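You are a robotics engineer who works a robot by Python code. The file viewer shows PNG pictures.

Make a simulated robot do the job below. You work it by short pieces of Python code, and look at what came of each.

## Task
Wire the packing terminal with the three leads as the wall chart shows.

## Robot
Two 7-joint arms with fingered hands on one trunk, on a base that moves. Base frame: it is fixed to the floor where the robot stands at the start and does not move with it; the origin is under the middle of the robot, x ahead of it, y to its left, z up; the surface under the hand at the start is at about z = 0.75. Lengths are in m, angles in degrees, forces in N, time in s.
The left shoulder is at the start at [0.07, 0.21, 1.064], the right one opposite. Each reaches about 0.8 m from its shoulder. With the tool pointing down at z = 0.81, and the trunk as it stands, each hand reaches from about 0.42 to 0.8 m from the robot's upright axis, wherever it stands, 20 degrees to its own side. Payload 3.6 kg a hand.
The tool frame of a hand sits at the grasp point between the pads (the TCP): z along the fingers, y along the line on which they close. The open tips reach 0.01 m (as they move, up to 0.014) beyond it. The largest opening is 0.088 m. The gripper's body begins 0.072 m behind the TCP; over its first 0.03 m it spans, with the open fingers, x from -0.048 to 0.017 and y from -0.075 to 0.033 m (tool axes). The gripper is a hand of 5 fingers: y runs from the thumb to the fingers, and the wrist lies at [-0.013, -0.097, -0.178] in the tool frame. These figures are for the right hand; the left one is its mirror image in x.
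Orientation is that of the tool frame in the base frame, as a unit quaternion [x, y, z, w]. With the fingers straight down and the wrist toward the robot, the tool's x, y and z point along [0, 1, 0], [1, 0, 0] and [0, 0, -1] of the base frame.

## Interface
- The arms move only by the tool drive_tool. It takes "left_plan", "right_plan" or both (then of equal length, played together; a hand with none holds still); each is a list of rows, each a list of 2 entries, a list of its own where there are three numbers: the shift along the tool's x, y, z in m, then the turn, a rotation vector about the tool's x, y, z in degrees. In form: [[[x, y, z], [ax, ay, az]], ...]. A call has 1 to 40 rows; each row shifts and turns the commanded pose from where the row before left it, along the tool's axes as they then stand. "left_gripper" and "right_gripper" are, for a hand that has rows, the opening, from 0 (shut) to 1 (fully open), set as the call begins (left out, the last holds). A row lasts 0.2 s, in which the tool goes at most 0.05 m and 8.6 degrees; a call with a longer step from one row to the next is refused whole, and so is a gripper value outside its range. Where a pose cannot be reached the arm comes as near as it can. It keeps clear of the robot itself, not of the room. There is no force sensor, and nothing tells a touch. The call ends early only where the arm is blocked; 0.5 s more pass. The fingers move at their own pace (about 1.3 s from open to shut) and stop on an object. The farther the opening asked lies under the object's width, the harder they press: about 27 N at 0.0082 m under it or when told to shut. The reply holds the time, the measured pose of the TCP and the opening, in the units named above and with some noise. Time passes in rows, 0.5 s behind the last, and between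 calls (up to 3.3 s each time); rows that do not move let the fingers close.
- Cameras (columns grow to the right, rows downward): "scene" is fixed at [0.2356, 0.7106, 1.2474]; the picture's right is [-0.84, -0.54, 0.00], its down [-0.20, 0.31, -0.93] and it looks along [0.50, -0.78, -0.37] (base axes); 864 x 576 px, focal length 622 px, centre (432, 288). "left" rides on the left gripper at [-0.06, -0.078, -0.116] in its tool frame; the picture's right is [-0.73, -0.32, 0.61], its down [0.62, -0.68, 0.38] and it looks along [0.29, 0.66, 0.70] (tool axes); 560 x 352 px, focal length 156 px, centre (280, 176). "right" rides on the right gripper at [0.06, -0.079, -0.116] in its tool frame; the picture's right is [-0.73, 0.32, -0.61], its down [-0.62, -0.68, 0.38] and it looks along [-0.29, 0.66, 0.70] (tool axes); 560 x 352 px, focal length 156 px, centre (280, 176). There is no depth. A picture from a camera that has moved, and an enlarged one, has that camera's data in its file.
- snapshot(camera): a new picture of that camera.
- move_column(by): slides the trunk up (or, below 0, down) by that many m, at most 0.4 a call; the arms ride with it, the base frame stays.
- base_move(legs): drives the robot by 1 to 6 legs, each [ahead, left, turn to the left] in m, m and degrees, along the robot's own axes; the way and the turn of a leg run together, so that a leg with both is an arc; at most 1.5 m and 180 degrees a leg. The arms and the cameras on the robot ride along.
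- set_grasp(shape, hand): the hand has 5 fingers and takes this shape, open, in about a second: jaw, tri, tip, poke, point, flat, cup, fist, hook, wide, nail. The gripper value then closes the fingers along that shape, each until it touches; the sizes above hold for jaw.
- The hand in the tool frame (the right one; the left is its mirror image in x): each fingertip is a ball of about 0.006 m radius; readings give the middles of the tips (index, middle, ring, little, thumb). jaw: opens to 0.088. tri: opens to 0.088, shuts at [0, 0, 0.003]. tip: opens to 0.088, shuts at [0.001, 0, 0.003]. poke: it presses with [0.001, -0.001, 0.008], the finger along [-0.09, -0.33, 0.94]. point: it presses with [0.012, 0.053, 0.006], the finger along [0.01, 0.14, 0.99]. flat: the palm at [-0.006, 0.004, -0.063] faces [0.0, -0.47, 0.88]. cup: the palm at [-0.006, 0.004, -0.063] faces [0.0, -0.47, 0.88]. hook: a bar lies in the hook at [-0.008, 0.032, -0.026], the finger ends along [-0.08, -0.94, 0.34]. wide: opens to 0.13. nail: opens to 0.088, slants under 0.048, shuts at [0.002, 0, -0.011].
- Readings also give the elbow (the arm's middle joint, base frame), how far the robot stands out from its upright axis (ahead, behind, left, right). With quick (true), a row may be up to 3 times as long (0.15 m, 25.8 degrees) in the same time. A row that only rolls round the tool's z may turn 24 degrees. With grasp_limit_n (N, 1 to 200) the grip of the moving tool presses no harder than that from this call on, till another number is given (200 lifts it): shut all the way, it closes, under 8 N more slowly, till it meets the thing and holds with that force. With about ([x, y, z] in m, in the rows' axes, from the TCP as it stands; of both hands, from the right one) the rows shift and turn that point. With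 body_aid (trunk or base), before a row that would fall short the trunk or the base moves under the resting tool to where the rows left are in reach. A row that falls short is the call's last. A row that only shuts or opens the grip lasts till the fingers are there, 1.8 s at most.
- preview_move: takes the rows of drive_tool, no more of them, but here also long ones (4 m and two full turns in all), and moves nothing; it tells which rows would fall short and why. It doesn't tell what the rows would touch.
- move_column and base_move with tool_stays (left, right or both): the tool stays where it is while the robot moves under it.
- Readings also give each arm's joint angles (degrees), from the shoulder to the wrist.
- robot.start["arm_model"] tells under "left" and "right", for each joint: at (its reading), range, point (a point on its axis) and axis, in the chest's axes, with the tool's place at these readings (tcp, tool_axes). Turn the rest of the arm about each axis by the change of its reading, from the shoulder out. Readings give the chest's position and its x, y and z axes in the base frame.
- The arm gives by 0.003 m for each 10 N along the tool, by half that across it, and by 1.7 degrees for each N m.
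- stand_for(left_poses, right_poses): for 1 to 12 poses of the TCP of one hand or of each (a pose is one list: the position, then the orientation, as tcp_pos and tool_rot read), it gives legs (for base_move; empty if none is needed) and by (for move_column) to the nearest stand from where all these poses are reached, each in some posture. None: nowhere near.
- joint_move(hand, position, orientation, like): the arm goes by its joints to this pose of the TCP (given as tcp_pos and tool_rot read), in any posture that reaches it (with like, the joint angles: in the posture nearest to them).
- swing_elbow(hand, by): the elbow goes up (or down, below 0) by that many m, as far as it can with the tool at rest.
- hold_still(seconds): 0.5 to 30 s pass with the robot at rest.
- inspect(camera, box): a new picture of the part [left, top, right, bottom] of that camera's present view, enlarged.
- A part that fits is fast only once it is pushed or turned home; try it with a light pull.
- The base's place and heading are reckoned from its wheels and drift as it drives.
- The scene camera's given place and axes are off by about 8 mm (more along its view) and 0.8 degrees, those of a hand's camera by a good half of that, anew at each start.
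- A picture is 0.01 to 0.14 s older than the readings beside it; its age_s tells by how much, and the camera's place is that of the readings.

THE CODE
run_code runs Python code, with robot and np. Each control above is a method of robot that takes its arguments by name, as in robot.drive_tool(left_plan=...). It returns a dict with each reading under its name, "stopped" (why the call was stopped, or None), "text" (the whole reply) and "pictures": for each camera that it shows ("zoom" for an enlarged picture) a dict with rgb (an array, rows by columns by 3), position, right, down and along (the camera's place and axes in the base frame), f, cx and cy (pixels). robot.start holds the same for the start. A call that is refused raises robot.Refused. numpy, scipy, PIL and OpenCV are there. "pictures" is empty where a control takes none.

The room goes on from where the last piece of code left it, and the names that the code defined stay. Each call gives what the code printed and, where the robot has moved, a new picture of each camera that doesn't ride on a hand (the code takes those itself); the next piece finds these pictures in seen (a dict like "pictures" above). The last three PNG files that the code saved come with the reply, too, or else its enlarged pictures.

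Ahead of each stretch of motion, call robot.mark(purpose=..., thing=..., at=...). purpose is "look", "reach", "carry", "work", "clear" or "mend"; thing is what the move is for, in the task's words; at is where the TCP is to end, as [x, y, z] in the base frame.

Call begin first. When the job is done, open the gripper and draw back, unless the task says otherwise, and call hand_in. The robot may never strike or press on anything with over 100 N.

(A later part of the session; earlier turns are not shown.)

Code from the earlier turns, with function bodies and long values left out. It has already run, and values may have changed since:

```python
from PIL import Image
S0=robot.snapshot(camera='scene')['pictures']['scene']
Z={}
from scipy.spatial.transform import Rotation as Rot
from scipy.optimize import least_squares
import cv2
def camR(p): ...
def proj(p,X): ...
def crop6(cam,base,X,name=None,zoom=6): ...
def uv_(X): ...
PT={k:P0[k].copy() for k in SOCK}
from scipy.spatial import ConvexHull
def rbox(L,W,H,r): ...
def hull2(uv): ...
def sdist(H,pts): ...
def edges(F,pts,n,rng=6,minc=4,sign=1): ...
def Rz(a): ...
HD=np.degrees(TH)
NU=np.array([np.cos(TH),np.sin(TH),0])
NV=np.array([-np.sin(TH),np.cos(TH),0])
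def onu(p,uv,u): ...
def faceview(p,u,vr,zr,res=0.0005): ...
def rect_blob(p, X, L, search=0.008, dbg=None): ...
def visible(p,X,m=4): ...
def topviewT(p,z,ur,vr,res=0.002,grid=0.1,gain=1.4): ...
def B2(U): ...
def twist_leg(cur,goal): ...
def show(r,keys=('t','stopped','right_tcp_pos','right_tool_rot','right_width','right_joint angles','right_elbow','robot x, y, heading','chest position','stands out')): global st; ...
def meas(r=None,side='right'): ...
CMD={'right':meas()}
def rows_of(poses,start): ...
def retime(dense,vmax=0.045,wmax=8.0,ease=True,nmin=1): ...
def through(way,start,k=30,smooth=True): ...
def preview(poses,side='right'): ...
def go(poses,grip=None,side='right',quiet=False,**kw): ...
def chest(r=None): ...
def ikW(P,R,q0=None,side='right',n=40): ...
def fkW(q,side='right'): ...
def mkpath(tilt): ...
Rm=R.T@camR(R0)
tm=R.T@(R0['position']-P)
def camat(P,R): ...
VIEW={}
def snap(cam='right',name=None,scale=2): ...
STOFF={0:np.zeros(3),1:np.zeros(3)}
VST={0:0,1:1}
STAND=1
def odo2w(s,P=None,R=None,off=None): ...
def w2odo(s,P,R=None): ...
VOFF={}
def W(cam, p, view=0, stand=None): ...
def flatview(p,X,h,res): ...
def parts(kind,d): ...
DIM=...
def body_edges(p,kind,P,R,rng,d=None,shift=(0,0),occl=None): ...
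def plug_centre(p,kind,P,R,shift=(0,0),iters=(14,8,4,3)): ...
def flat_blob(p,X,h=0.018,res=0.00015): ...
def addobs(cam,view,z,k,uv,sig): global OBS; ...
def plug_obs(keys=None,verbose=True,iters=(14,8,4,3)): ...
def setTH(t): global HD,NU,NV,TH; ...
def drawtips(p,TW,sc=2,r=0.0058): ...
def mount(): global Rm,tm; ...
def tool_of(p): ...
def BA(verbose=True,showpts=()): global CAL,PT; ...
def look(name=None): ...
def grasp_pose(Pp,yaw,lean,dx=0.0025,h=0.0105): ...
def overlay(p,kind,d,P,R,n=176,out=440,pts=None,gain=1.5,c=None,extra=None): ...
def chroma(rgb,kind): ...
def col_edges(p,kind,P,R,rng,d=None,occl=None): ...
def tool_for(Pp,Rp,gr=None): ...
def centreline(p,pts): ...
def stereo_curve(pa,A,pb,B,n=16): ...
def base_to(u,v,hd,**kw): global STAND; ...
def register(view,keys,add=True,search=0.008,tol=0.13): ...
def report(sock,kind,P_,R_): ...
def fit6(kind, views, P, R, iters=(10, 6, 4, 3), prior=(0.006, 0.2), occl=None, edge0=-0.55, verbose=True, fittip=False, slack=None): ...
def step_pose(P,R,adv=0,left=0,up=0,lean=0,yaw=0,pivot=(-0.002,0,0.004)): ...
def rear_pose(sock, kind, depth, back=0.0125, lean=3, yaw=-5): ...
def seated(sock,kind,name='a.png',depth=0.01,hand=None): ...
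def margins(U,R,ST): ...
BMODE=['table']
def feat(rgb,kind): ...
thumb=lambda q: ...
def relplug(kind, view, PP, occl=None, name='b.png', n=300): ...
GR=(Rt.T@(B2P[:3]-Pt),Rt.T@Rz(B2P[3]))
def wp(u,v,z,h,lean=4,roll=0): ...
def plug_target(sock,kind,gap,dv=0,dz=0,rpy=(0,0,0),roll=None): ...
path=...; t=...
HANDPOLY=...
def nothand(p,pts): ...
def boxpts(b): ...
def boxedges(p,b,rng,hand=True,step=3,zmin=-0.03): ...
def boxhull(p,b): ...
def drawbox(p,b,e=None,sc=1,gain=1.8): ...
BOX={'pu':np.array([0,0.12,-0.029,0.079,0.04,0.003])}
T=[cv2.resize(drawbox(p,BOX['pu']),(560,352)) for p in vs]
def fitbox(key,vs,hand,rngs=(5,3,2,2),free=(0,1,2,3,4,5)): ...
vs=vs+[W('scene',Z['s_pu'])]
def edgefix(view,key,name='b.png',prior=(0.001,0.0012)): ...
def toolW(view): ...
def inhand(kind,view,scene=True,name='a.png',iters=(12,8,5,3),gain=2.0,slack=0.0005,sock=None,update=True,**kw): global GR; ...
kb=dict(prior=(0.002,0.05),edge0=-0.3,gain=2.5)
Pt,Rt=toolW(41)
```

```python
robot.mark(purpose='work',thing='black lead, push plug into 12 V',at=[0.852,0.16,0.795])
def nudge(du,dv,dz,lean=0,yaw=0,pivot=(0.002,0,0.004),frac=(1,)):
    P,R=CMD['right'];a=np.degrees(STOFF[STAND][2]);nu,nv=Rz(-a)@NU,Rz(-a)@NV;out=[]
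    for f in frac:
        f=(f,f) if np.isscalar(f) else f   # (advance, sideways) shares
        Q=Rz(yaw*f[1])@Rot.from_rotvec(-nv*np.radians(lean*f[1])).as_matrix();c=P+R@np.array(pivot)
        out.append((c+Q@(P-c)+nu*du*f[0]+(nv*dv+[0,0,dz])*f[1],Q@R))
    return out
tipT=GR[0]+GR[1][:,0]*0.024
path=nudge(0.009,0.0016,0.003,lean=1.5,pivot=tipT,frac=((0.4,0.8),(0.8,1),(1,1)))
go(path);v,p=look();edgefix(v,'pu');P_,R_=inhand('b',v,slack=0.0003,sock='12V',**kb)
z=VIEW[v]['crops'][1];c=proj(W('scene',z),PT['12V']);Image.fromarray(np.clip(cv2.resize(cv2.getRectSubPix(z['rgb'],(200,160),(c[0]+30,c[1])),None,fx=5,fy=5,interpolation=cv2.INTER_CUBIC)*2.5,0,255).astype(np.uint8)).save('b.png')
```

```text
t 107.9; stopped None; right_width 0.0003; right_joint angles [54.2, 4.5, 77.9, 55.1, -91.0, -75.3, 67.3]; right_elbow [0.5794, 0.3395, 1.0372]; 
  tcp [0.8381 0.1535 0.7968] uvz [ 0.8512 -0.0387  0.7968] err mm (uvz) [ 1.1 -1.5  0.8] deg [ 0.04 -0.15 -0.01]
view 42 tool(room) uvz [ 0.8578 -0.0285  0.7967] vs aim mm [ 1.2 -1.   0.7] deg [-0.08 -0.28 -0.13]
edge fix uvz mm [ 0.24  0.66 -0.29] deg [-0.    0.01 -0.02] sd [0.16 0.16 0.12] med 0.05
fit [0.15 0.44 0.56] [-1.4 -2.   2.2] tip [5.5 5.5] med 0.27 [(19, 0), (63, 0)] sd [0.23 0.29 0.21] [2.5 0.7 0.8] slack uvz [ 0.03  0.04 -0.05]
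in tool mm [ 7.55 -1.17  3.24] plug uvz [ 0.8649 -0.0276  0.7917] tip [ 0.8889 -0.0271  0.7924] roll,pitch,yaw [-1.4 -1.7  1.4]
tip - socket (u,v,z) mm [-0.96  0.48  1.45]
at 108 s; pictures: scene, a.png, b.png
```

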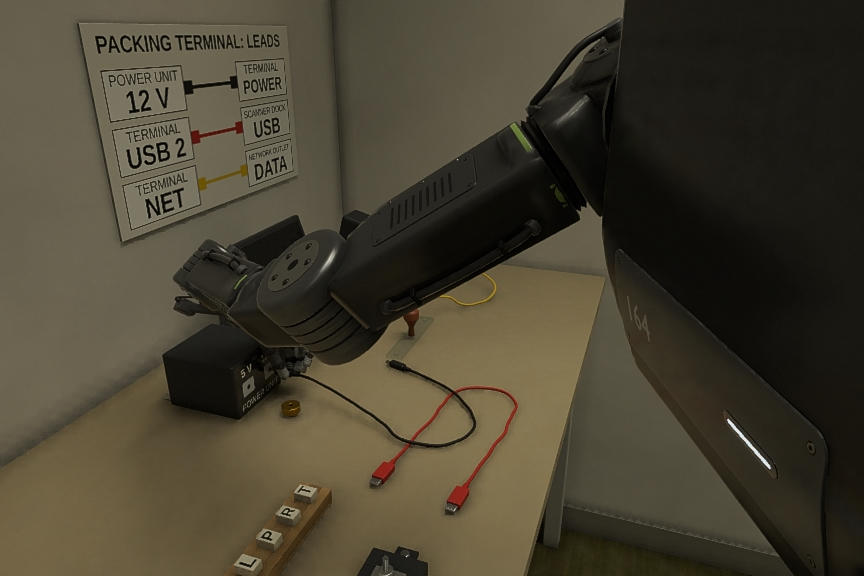

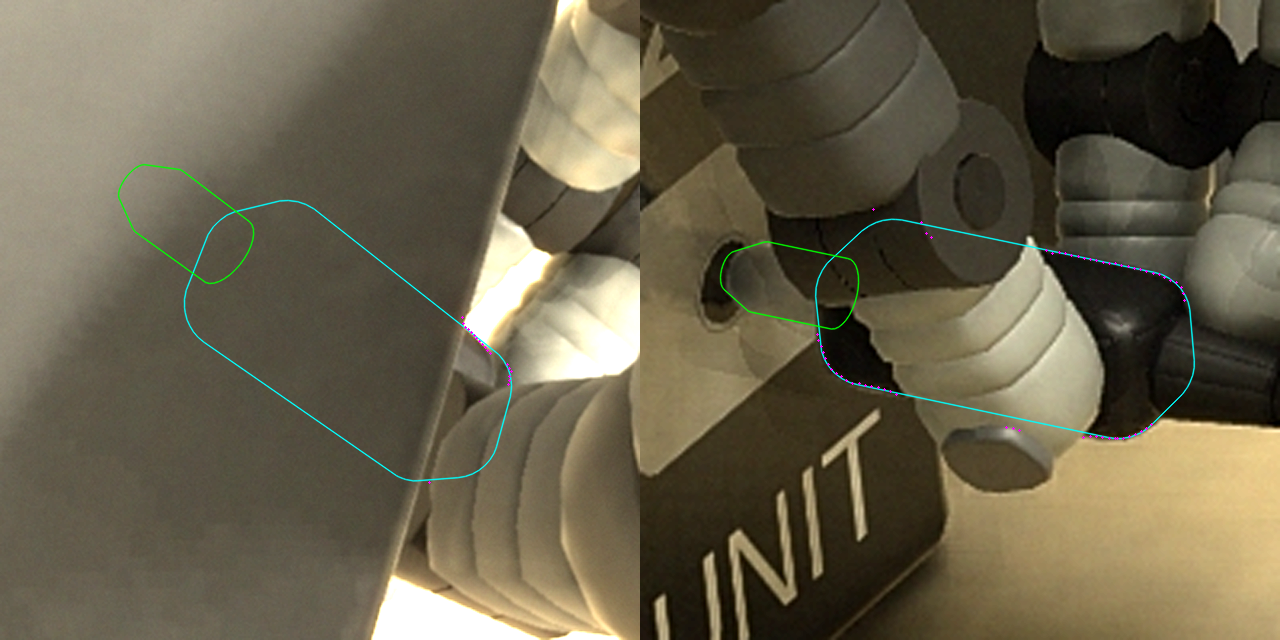

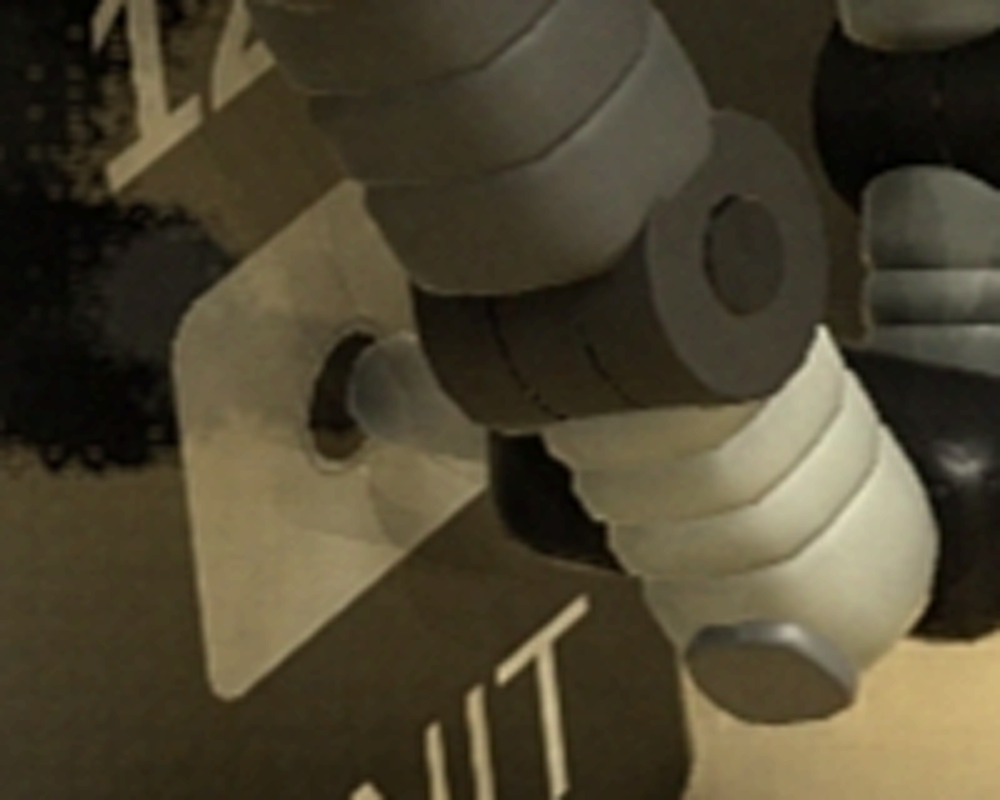

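```python
import inspect as _i
def rawcrop(X,name='a.png',n=200,gain=2.0,out=800,ret=False):
    z=W('scene',crop6('scene',W('scene',S0),X));c=proj(z,X)
    raw=cv2.resize(cv2.getRectSubPix(z['rgb'],(n,n),tuple(map(float,c))),(out,out),interpolation=cv2.INTER_CUBIC)
    im=np.clip(raw.astype(float)*gain,0,255).astype(np.uint8)
    if ret: return im
    Image.fromarray(im).save(name)
rawcrop(PT['12V']-NU*0.01,'a.png',n=220)
```

```text
at 108 s; pictures: a.png
```

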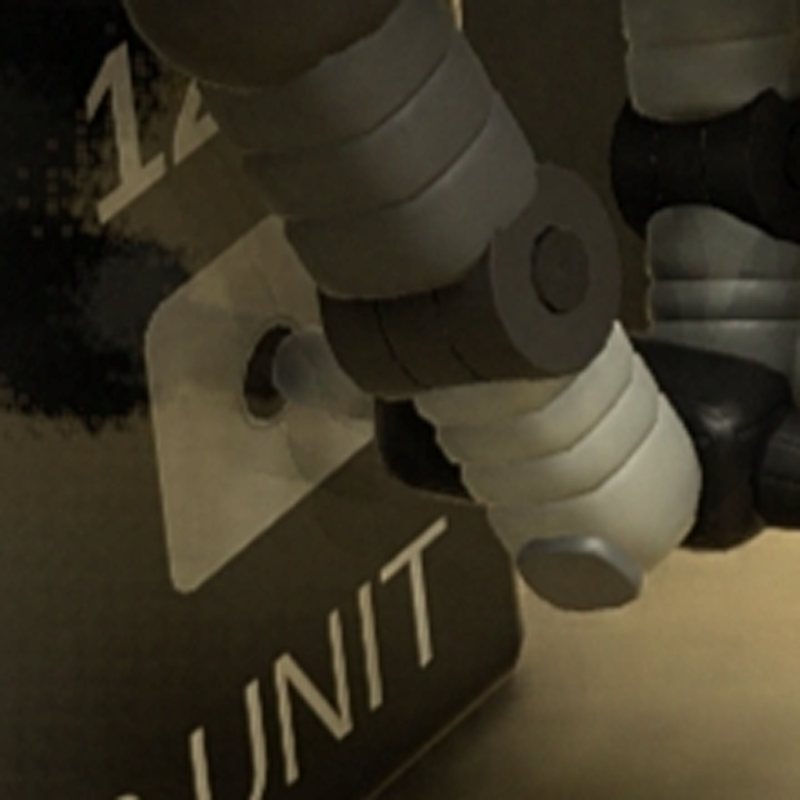

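```python
robot.mark(purpose='work',thing='black plug into 12 V',at=[float(x) for x in CMD['right'][0]+NU*0.01])
ps=nudge(0.0065,0.0002,-0.0010,frac=((0.05,1),(0.3,1),(0.65,1),(1,1)))
r=go(ps)
v,p=look()
kb=dict(prior=(0.002,0.05),edge0=-0.3,gain=2.5)
BMODE[0]='lum'
P_,R_=inhand('b',v,sock='12V',update=False,name='b.png',**kb)
rawcrop(PT['12V']-NU*0.01,'a.png',n=220)
```

```text
t 109.2; stopped None; right_width 0.0003; right_joint angles [56.5, 5.9, 81.5, 51.1, -95.7, -73.6, 69.7]; right_elbow [0.5851, 0.3332, 1.0488]; 
  tcp [0.8437 0.1546 0.7943] uvz [ 0.8569 -0.0389  0.7943] err mm (uvz) [-1.  -0.9 -1.4] deg [0.04 0.14 0.01]
view 43 tool(room) uvz [ 0.8629 -0.029   0.7963] vs aim mm [-1.5 -0.6  0.6] deg [-0.07  0.18  0.  ]
fit [-2.3   3.01  0.8 ] [-1.4 -1.7  2.6] tip [5.5 5.5] med 0.35 [(6, 0), (66, 0)] sd [0.49 0.72 0.52] [2.7 1.  1.2] slack uvz [-0.31 -0.34  0.52]
in tool mm [ 4.71 -3.79  3.16] plug uvz [ 0.8674 -0.0257  0.7922] tip [ 0.8913 -0.024   0.7935] roll,pitch,yaw [-3.  -3.1  4. ]
tip - socket (u,v,z) mm [1.4  3.5  2.55]
at 109 s; pictures: scene, b.png, a.png
```

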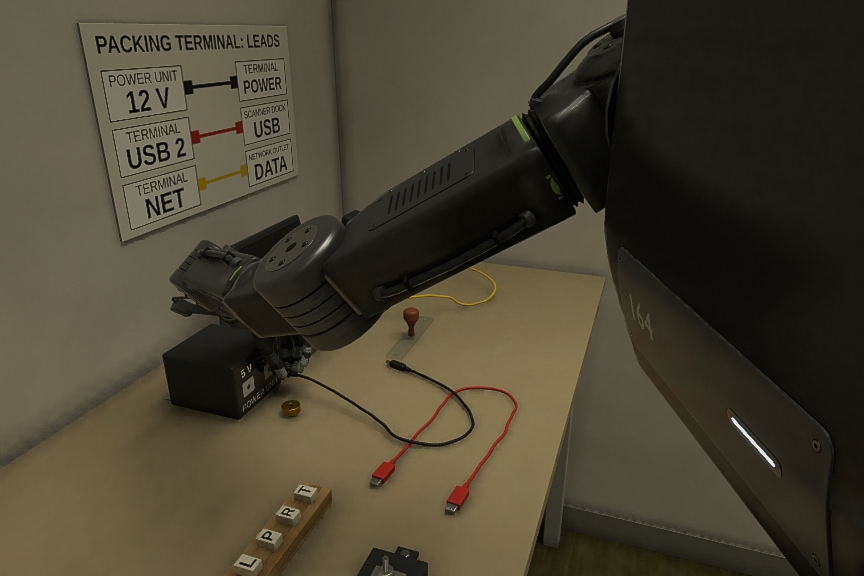

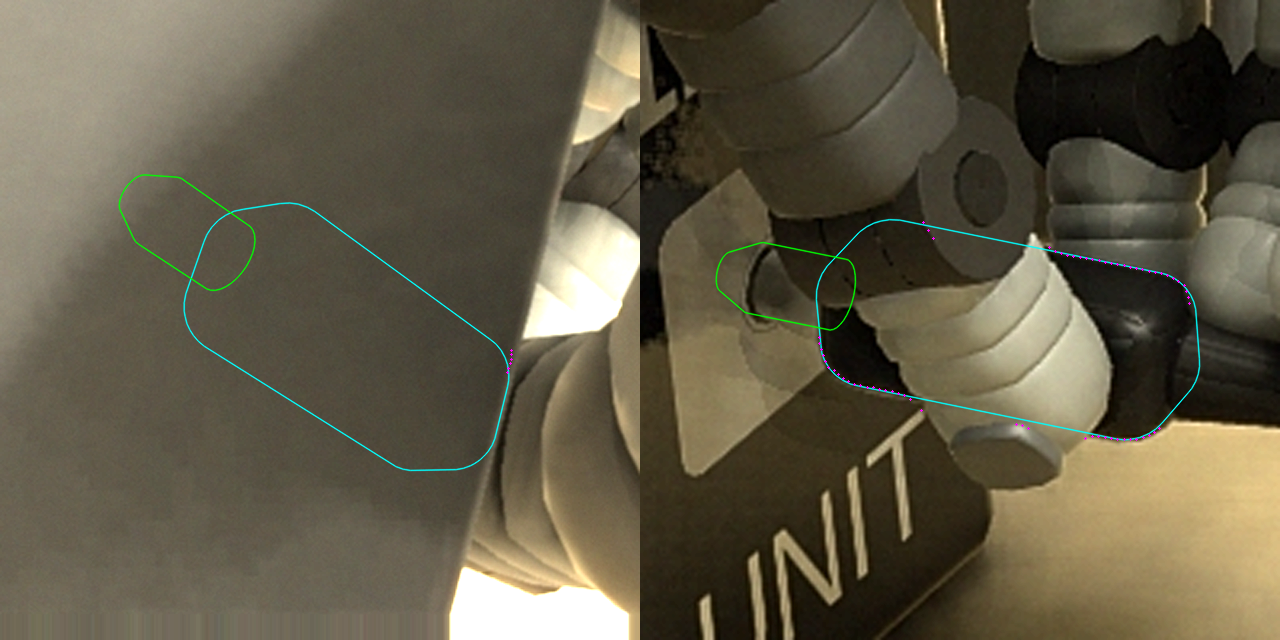

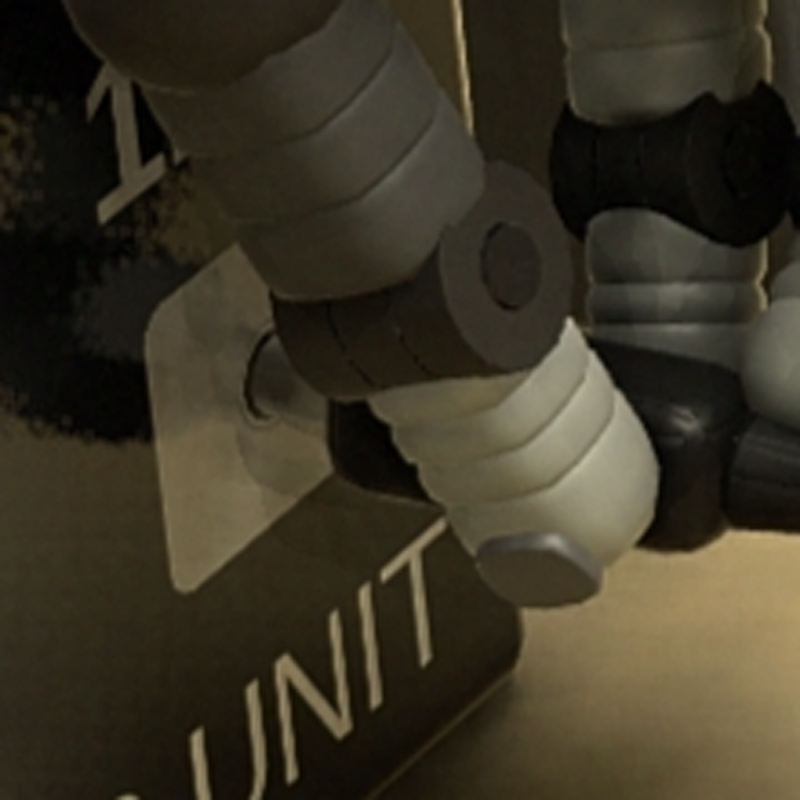

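```python
z=robot.inspect(camera='scene',box=[170,280,350,400])['pictures']['zoom']
im=np.clip(z['rgb'].astype(float)*2.3,0,255).astype(np.uint8)
Image.fromarray(im).resize((1296,864),Image.BICUBIC).save('a.png')
p=VIEW[43]['base'];Image.fromarray(p['rgb']).resize((1120,704),Image.BICUBIC).save('b.png')
print(BOX)
```

```text
{'pu': array([ 0.0008,  0.1199, -0.0285,  0.0804,  0.0445,  0.0033])}
at 109 s; pictures: a.png, b.png
```

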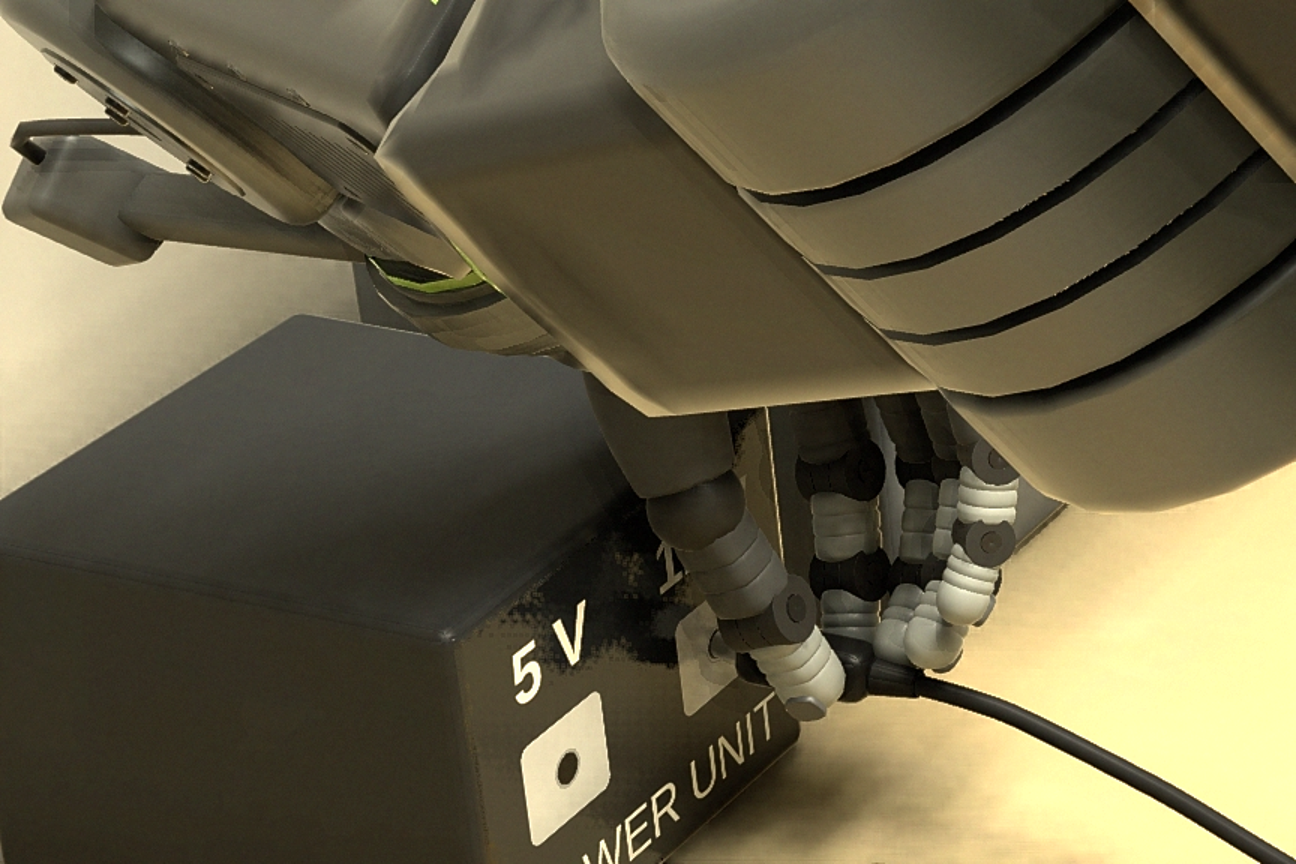

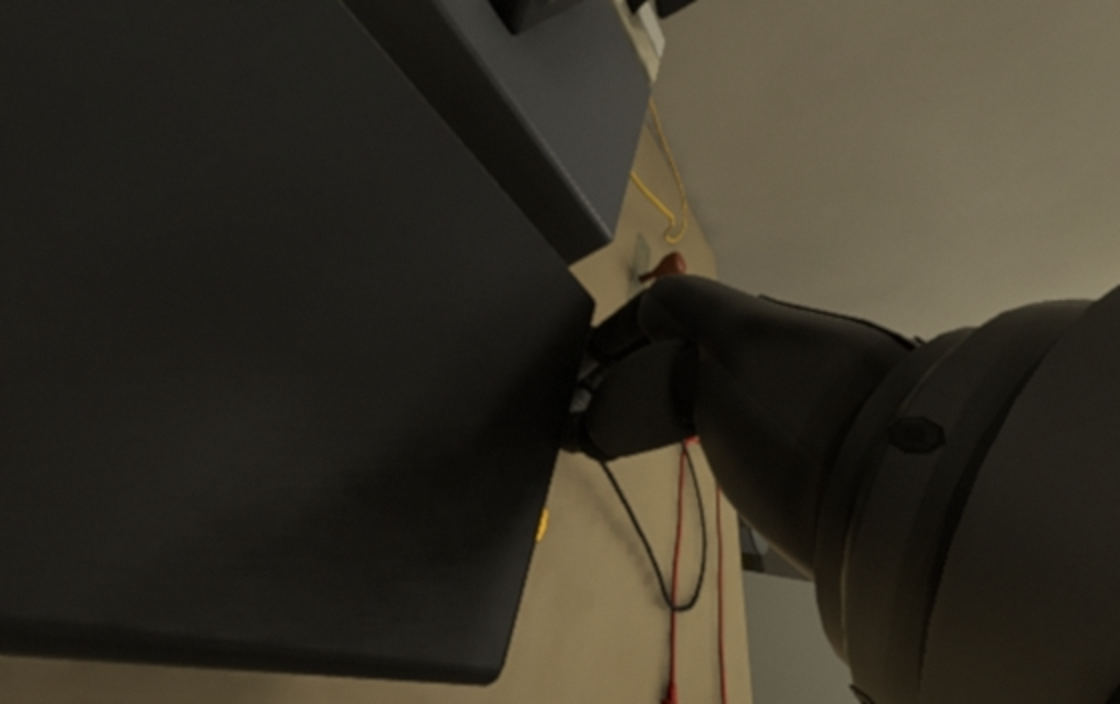

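```python
ps=nudge(0.0105,0,0,lean=7,frac=((0.22,0.15),(0.42,0.5),(0.62,0.85),(0.82,1),(1,1)))
preview(ps)
r=go(ps)
z=robot.inspect(camera='scene',box=[170,280,350,400])['pictures']['zoom']
im=np.clip(z['rgb'].astype(float)*2.3,0,255).astype(np.uint8)
Image.fromarray(im).resize((1296,864),Image.BICUBIC).save('b.png')
d=seated('12V','b',depth=0.008)
```

```text
5 rows: every row is in reach
right fingertips at the last pose, as now bent (base frame): [[0.86, 0.149, 0.789], [0.845, 0.149, 0.792], [0.832, 0.153, 0.797], [0.82, 0.153, 0.808], [0.852, 0.169, 0.791]]
t 110.8; stopped None; right_width 0.0003; right_joint angles [56.0, 2.9, 81.9, 57.4, -91.7, -67.8, 69.1]; right_elbow [0.578, 0.3483, 1.0456]; 
  tcp [0.8537 0.1581 0.7944] uvz [ 0.8674 -0.0377  0.7944] err mm (uvz) [ 1.   1.  -1.7] deg [-0.14 -0.27  0.35]
12V depth mm 5.7 gap 3.8 pitch,yaw [-8. -0.] dz 0.37 med 0.55 70
at 111 s; pictures: scene, b.png, a.png
```

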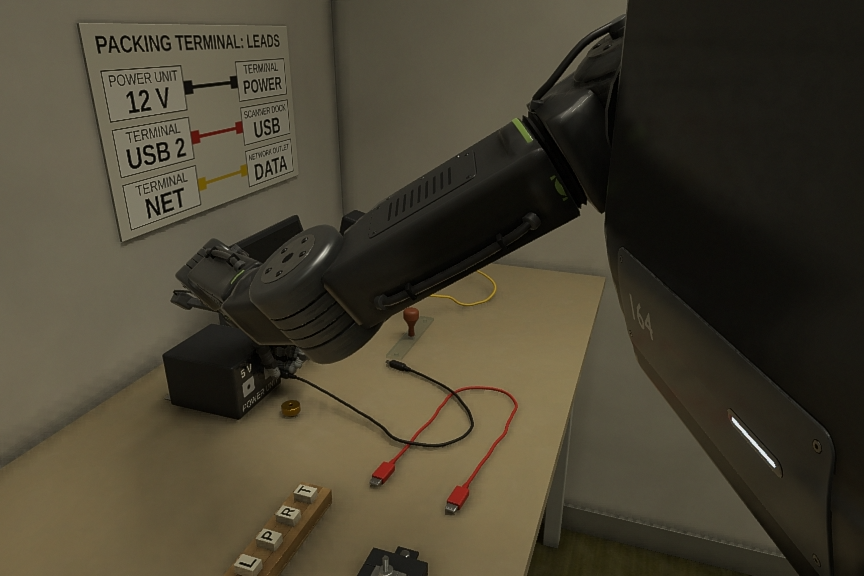

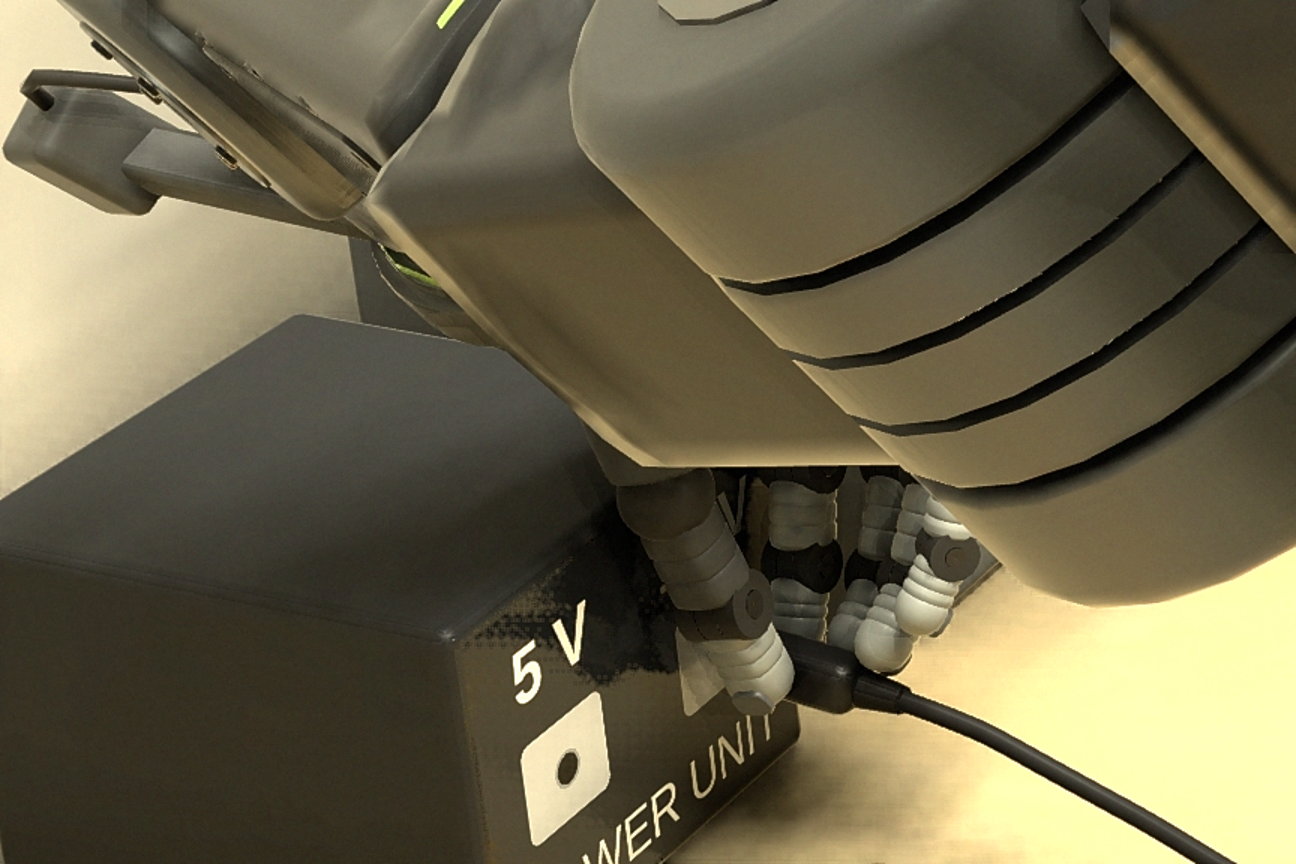

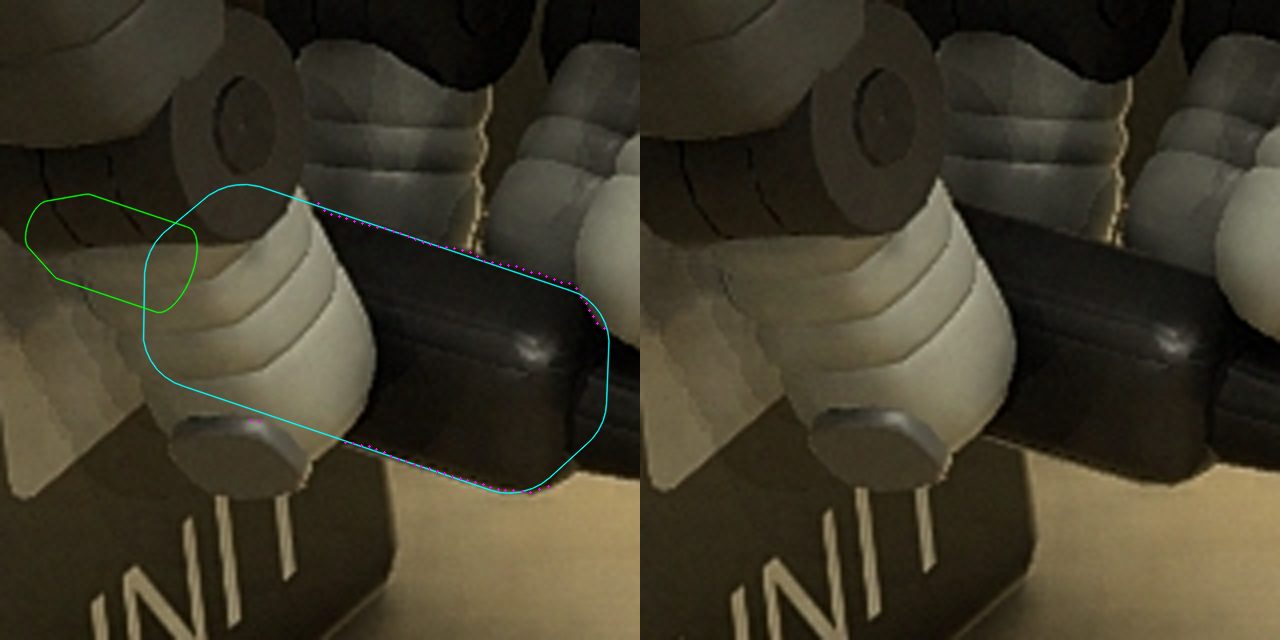

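```python
v,p=look()
P1,R1=rear_pose('12V','b',0.0057,back=0.011,lean=2,yaw=-6);P1=P1+[0,0,-0.0045]
print(uv_(odo2w(STAND,P1)[0]))
robot.mark(purpose='mend',thing='black plug at 12 V: new grip behind its body',at=[float(x) for x in P1])
ps=[CMD['right']]*2+retime(through([(P1,R1)],CMD['right']),vmax=0.012,wmax=4)
preview(ps)
r=go(ps,grip=0.24)
v,p=look()
z=robot.inspect(camera='scene',box=[170,280,350,400])['pictures']['zoom']
im=np.clip(z['rgb'].astype(float)*2.3,0,255).astype(np.uint8)
Image.fromarray(im).resize((1296,864),Image.BICUBIC).save('b.png')
d=seated('12V','b',depth=0.0057)
```

```text
view 44 tool(room) uvz [ 0.8749 -0.0277  0.7967] vs aim mm [2.  1.3 0.7] deg [-0.11 -0.14  0.41]
[ 0.8459 -0.028   0.7895]
6 rows: every row is in reach
right fingertips at the last pose, as now bent (base frame): [[0.833, 0.144, 0.784], [0.818, 0.14, 0.782], [0.804, 0.146, 0.787], [0.791, 0.146, 0.796], [0.822, 0.163, 0.784]]
t 113.3; stopped None; right_width 0.0205; right_joint angles [49.8, -5.9, 80.3, 74.8, -81.5, -61.8, 62.8]; right_elbow [0.5386, 0.3743, 1.0152]; 
  tcp [0.8263 0.1519 0.7876] uvz [ 0.8393 -0.0376  0.7876] err mm (uvz) [-0.1 -0.  -1.9] deg [-0.11  0.04 -0.26]
view 45 tool(room) uvz [ 0.8463 -0.0265  0.7882] vs aim mm [ 0.4  1.5 -1.3] deg [ 0.02  0.16 -0.34]
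12V depth mm 13.98 gap -4.48 pitch,yaw [-4.9  0. ] dz 0.0 med 0.11 2
at 113 s; pictures: scene, b.png, a.png
```

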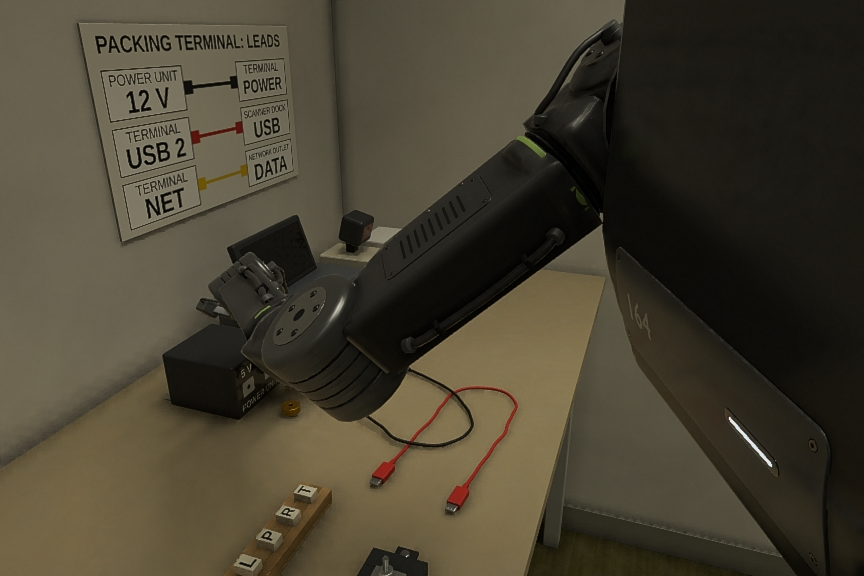

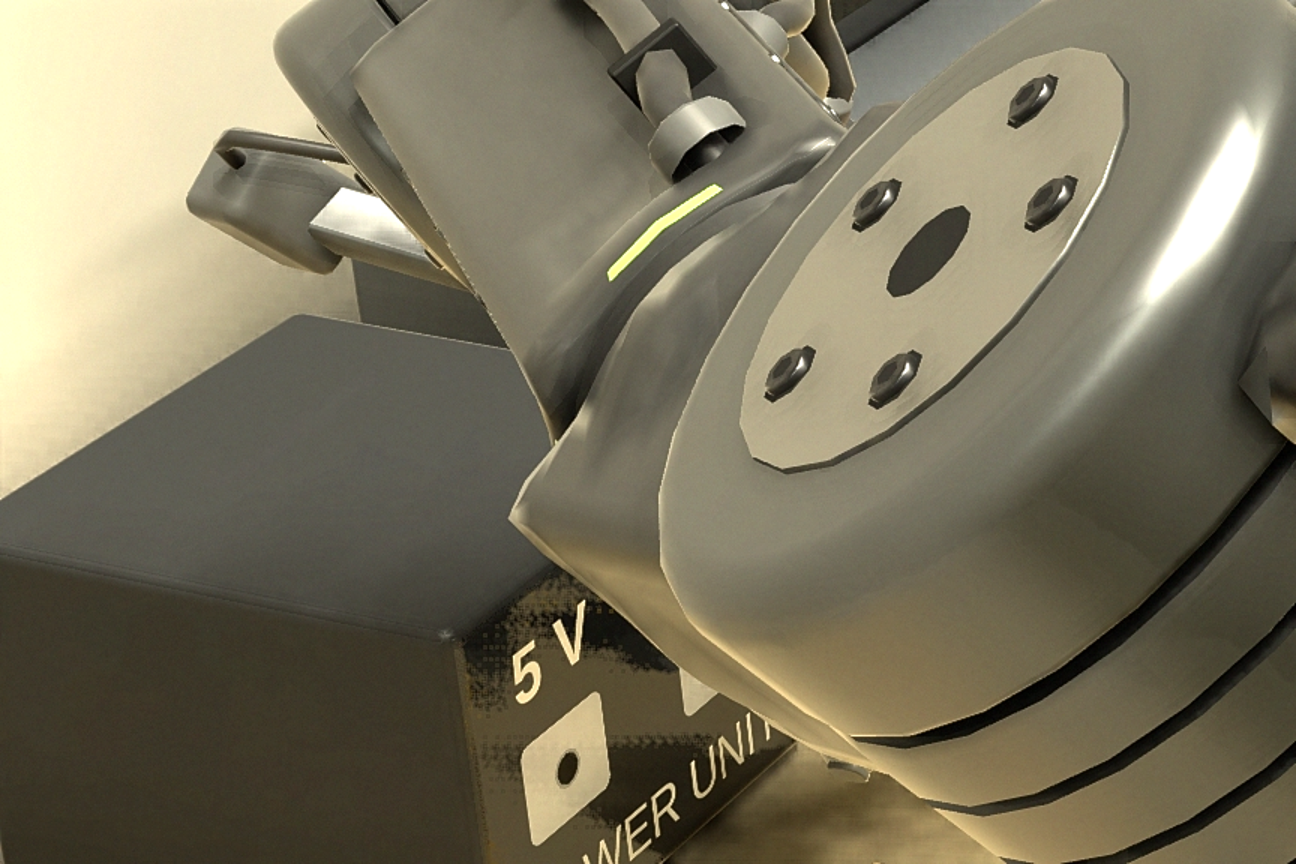

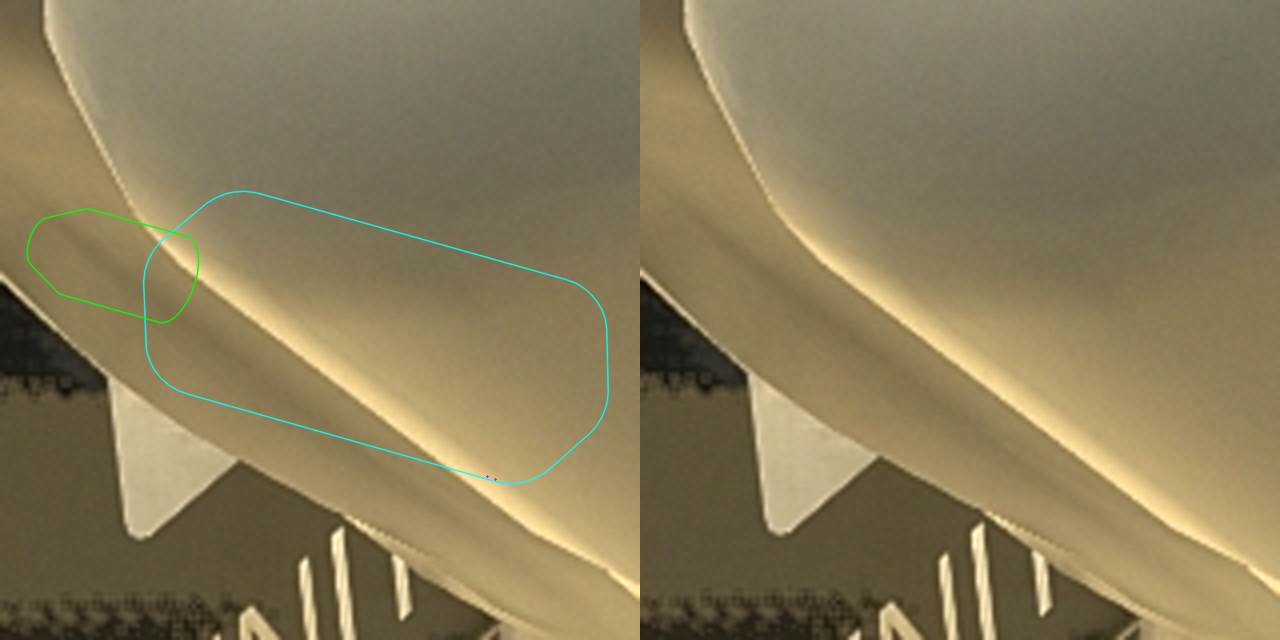

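```python
v=45
pw=W('right',VIEW[v]['base'],v)
Xp=PT['12V']-NU*0.03
z=W('right',crop6('right',pw,Xp,zoom=4),v)
Rp=Rz(HD)@Rot.from_euler('y',-8,degrees=True).as_matrix();Pp=PT['12V']+Rp[:,0]*(0.0057-0.0095-0.0145)
o=overlay(z,'b',DIM['b'],Pp,Rp,n=300,out=700,gain=3.5)
Image.fromarray(o).save('a.png')
Image.fromarray(np.clip(z['rgb']*3.0,0,255).astype(np.uint8)).resize((1120,704),Image.BICUBIC).save('b.png')
print(st)
```

```text
{'stopped': None, 'text': "t: 113.3\nleft_tcp_pos: [0.5, 0.82, 1.254]\nleft_tool_rot: [0.451, 0.892, -0.002, 0.0]\nleft_width: 0.0878\nleft_shape: jaw\nleft_fingertips: [[-0.0046, 0.0494, 0.0019], [0.0094, 0.0498, 0.0043], [0.0227, 0.0501, -0.0002], [0.0361, 0.0474, -0.016], [0.0002, -0.0504, 0.0009]]\nleft_joint angles: [127.6, 44.2, -99.2, 98.8, 89.1, -81.3, 54.6]\nleft_elbow: [0.1388, 0.8418, 1.3558]\nright_tcp_pos: [0.8263, 0.1519, 0.7876]\nright_tool_rot: [0.998, 0.055, 0.017, 0.0]\nright_width: 0.0205\nright_shape: jaw\nright_fingertips: [[0.0045, 0.0165, 0.0041], [-0.01, 0.0157, 0.0028], [-0.0234, 0.0166, 0.0002], [-0.0363, 0.0169, -0.0101], [-0.0002, -0.0172, 0.003]]\nright_joint angles: [49.8, -5.9, 80.3, 74.8, -81.5, -61.8, 62.8]\nright_elbow: [0.5386, 0.3743, 1.0152]\nright joints allow a turn about the tool's z of: [50.0, -180.0]\ntrunk travel left (down, up): [-0.747, 0.193]\nrobot x, y, heading: [0.1651, 0.3615, 36.2]\nstands out: [0.606, 0.267, 0.473, 0.598]\nchest position: [0.1689, 0.3609, 1.2115]\nchest axes: [[0.8053, 0.5929, -0.0029], [-0.5929, 0.8053, 0.0001], [0.0024, 0.0016, 1.0]]", 't': 113.3, 'left_tcp_pos': [0.5, 0.82, 1.254], 'left_tool_rot': [0.451, 0.892, -0.002, 0.0], 'left_width': 0.0878, 'left_shape': 'jaw', 'left_fingertips': [[-0.0046, 0.0494, 0.0019], [0.0094, 0.0498, 0.0043], [0.0227, 0.0501, -0.0002], [0.0361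, 0.0474, -0.016], [0.0002, -0.0504, 0.0009]], 'left_joint angles': [127.6, 44.2, -99.2, 98.8, 89.1, -81.3, 54.6], 'left_elbow': [0.1388, 0.8418, 1.3558], 'right_tcp_pos': [0.8263, 0.1519, 0.7876], 'right_tool_rot': [0.998, 0.055, 0.017, 0.0], 'right_width': 0.0205, 'right_shape': 'jaw', 'right_fingertips': [[0.0045, 0.0165, 0.0041], [-0.01, 0.0157, 0.0028], [-0.0234, 0.0166, 0.0002], [-0.0363, 0.0169, -0.0101], [-0.0002, -0.0172, 0.003]], 'right_joint angles': [49.8, -5.9, 80.3, 74.8, -81.5, -61.8, 62.8], 'right_elbow': [0.5386, 0.3743, 1.0152], "right joints allow a turn about the tool's z of": [50.0, -180.0], 'trunk travel left (down, up)': [-0.747, 0.193], 'robot x, y, heading': [0.1651, 0.3615, 36.2], 'stands out': [0.606, 0.267, 0.473, 0.598], 'chest position': [0.1689, 0.3609, 1.2115], 'chest axes': [[0.8053, 0.5929, -0.0029], [-0.5929, 0.8053, 0.0001], [0.0024, 0.0016, 1.0]], 'pictures': {}}
at 113 s; pictures: a.png, b.png
```

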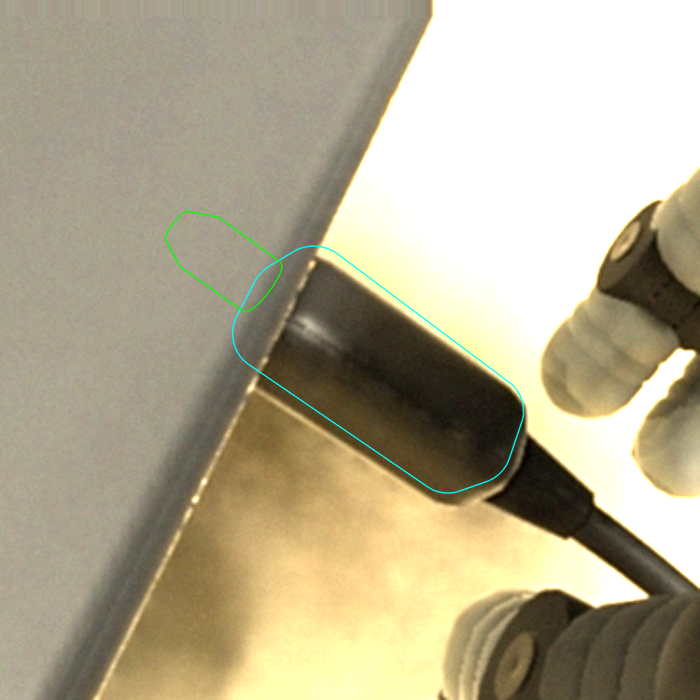

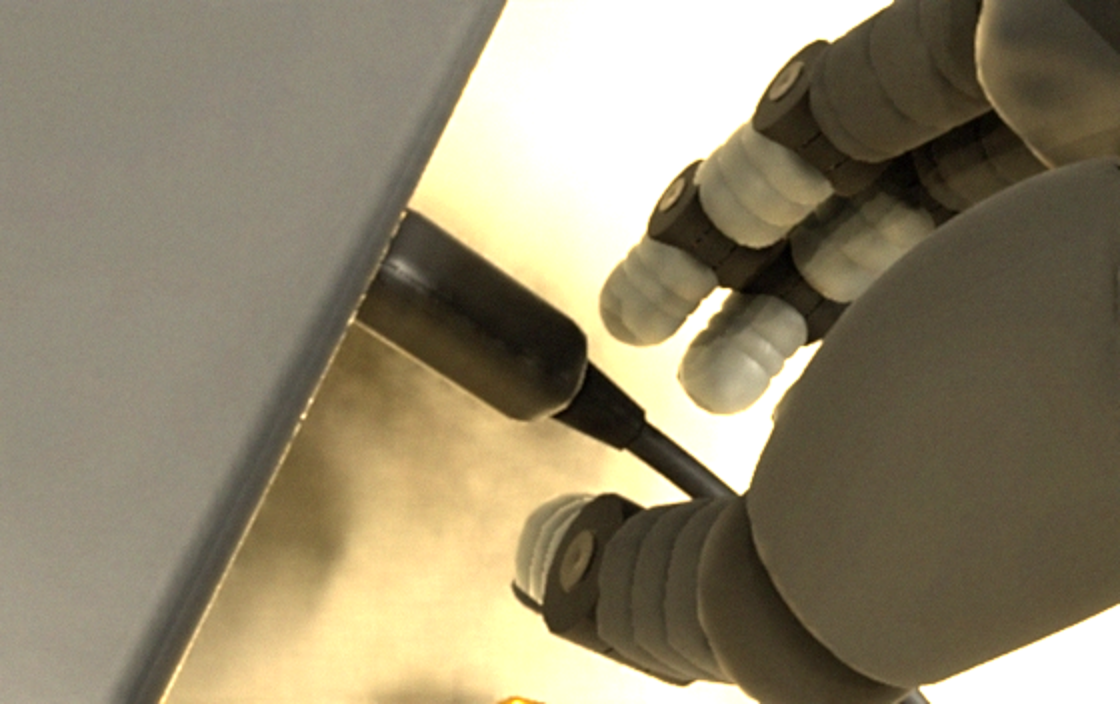

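```python
robot.mark(purpose='work',thing='black plug into 12 V',at=[float(x) for x in CMD['right'][0]+NU*0.009+[0,0,0.005]])
ps=[CMD['right']]*3+nudge(0.0095,0,0.0052,frac=((0.1,0.55),(0.25,0.95),(0.5,1),(0.78,1),(1,1)))
r=go(ps,grip=0.0)
aim=CMD['right']
v,p=look()
def handseat(sock,kind,v,depth,name='a.png',gain=3.0,pitch=0):
    pw=W('right',VIEW[v]['base'],v)
    z=W('right',crop6('right',pw,PT[sock]-NU*0.025,zoom=4),v)
    Rp=Rz(HD)@Rot.from_euler('y',pitch,degrees=True).as_matrix();Pp=PT[sock]+Rp[:,0]*(depth-DIM[kind][4]-DIM[kind][0]/2)
    o=overlay(z,kind,DIM[kind],Pp,Rp,n=300,out=700,gain=gain)
    c=proj(z,Pp);raw=cv2.resize(cv2.getRectSubPix(z['rgb'],(300,300),tuple(map(float,c))),(700,700),interpolation=cv2.INTER_CUBIC)
    Image.fromarray(np.hstack([o,np.clip(raw*gain,0,255).astype(np.uint8)])).save(name)
handseat('12V','b',v,0.0095)
```

```text
t 115.9; stopped None; right_width 0.0005; right_joint angles [45.0, -3.5, 71.2, 72.8, -75.4, -68.7, 65.2]; right_elbow [0.5325, 0.3573, 1.001]; 
  tcp [0.8312 0.1543 0.7933] uvz [ 0.8446 -0.0364  0.7933] err mm (uvz) [-4.6 -0.2 -0.1] deg [-0.11  0.23 -0.14]
view 46 tool(room) uvz [ 0.851  -0.0256  0.7934] vs aim mm [-4.8  0.9 -0. ] deg [-0.07  0.16 -0.15]
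at 116 s; pictures: scene, a.png
```

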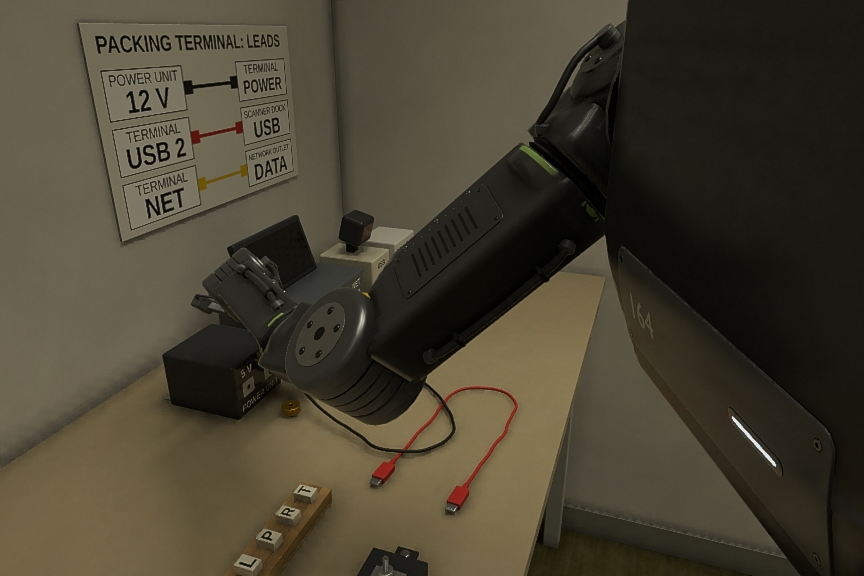

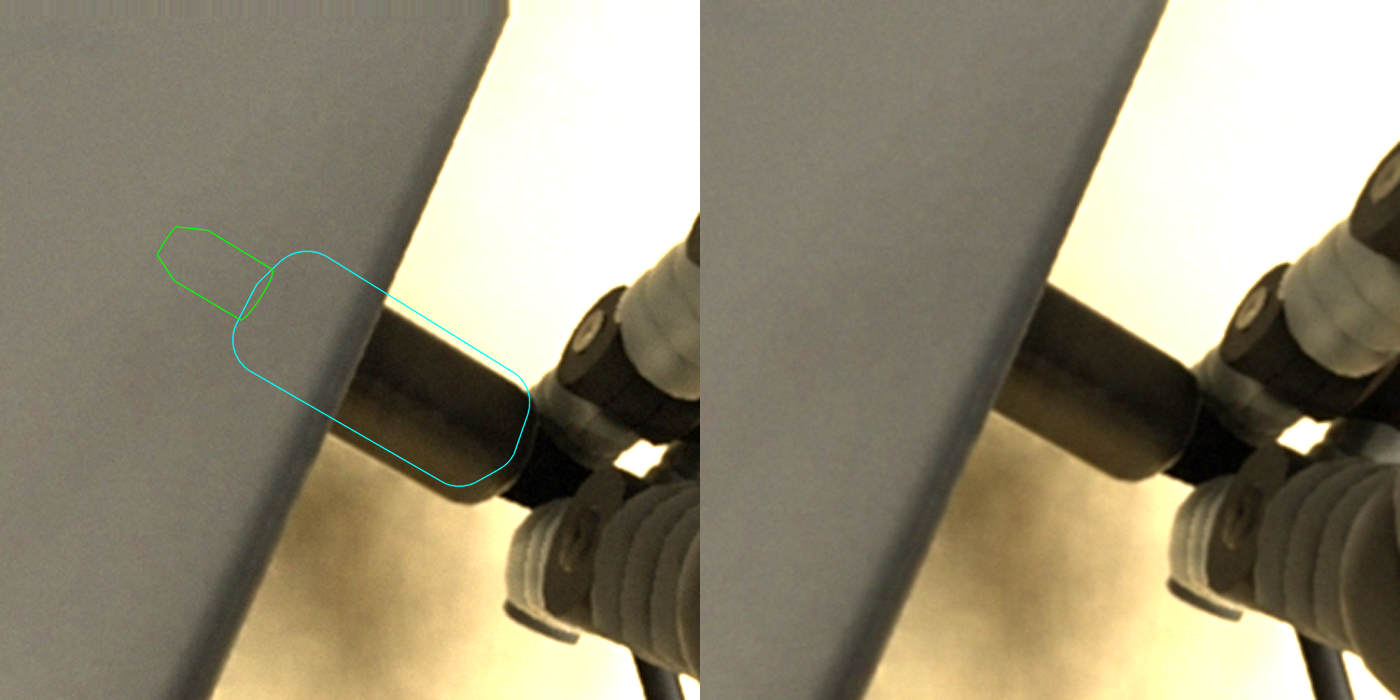

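```python
edgefix(46,'pu')
def handdepth(sock,kind,v,depth,name='a.png',edge0=-0.3,gain=3.0,rear=0.012):
    z=W('right',crop6('right',W('right',VIEW[v]['base'],v),PT[sock]-NU*0.03),v);x=np.zeros(3);body=parts(kind,DIM[kind])[0]
    def pose(x):
        R_=Rz(HD)@Rot.from_rotvec([0,x[1],x[2]]).as_matrix();return PT[sock]+R_[:,0]*(depth+x[0]-DIM[kind][4]-DIM[kind][0]/2),R_
    for rng in (14,10,6,4):
        e,_=col_edges(z,kind,*pose(x),rng)
        s=least_squares(lambda x:np.concatenate([sdist(hull2(proj(z,body@pose(x)[1].T+pose(x)[0])),e)-edge0,[x[1]/0.01,x[2]/0.1]]),x,x_scale=[.001,.02,.02],loss='cauchy',f_scale=max(.5,rng/6));x=s.x
    print(sock,'depth mm',round((depth+x[0])*1000,2),'pitch,yaw',np.round(np.degrees(x[1:3]),1),len(e))
    Image.fromarray(overlay(z,kind,DIM[kind],*pose(x),n=300,out=700,pts=e,gain=gain)).save(name)
handseat('12V','b',46,0.0095)
handdepth('12V','b',46,0.009,name='c.png')
```

```text
edge fix uvz mm [0.62 0.87 1.17] deg [ 0.02 -0.02 -0.03] sd [0.11 0.11 0.12] med 0.06
12V depth mm 9.66 pitch,yaw [10.  -9.7] 123
at 116 s; pictures: b.png, a.png, c.png
```

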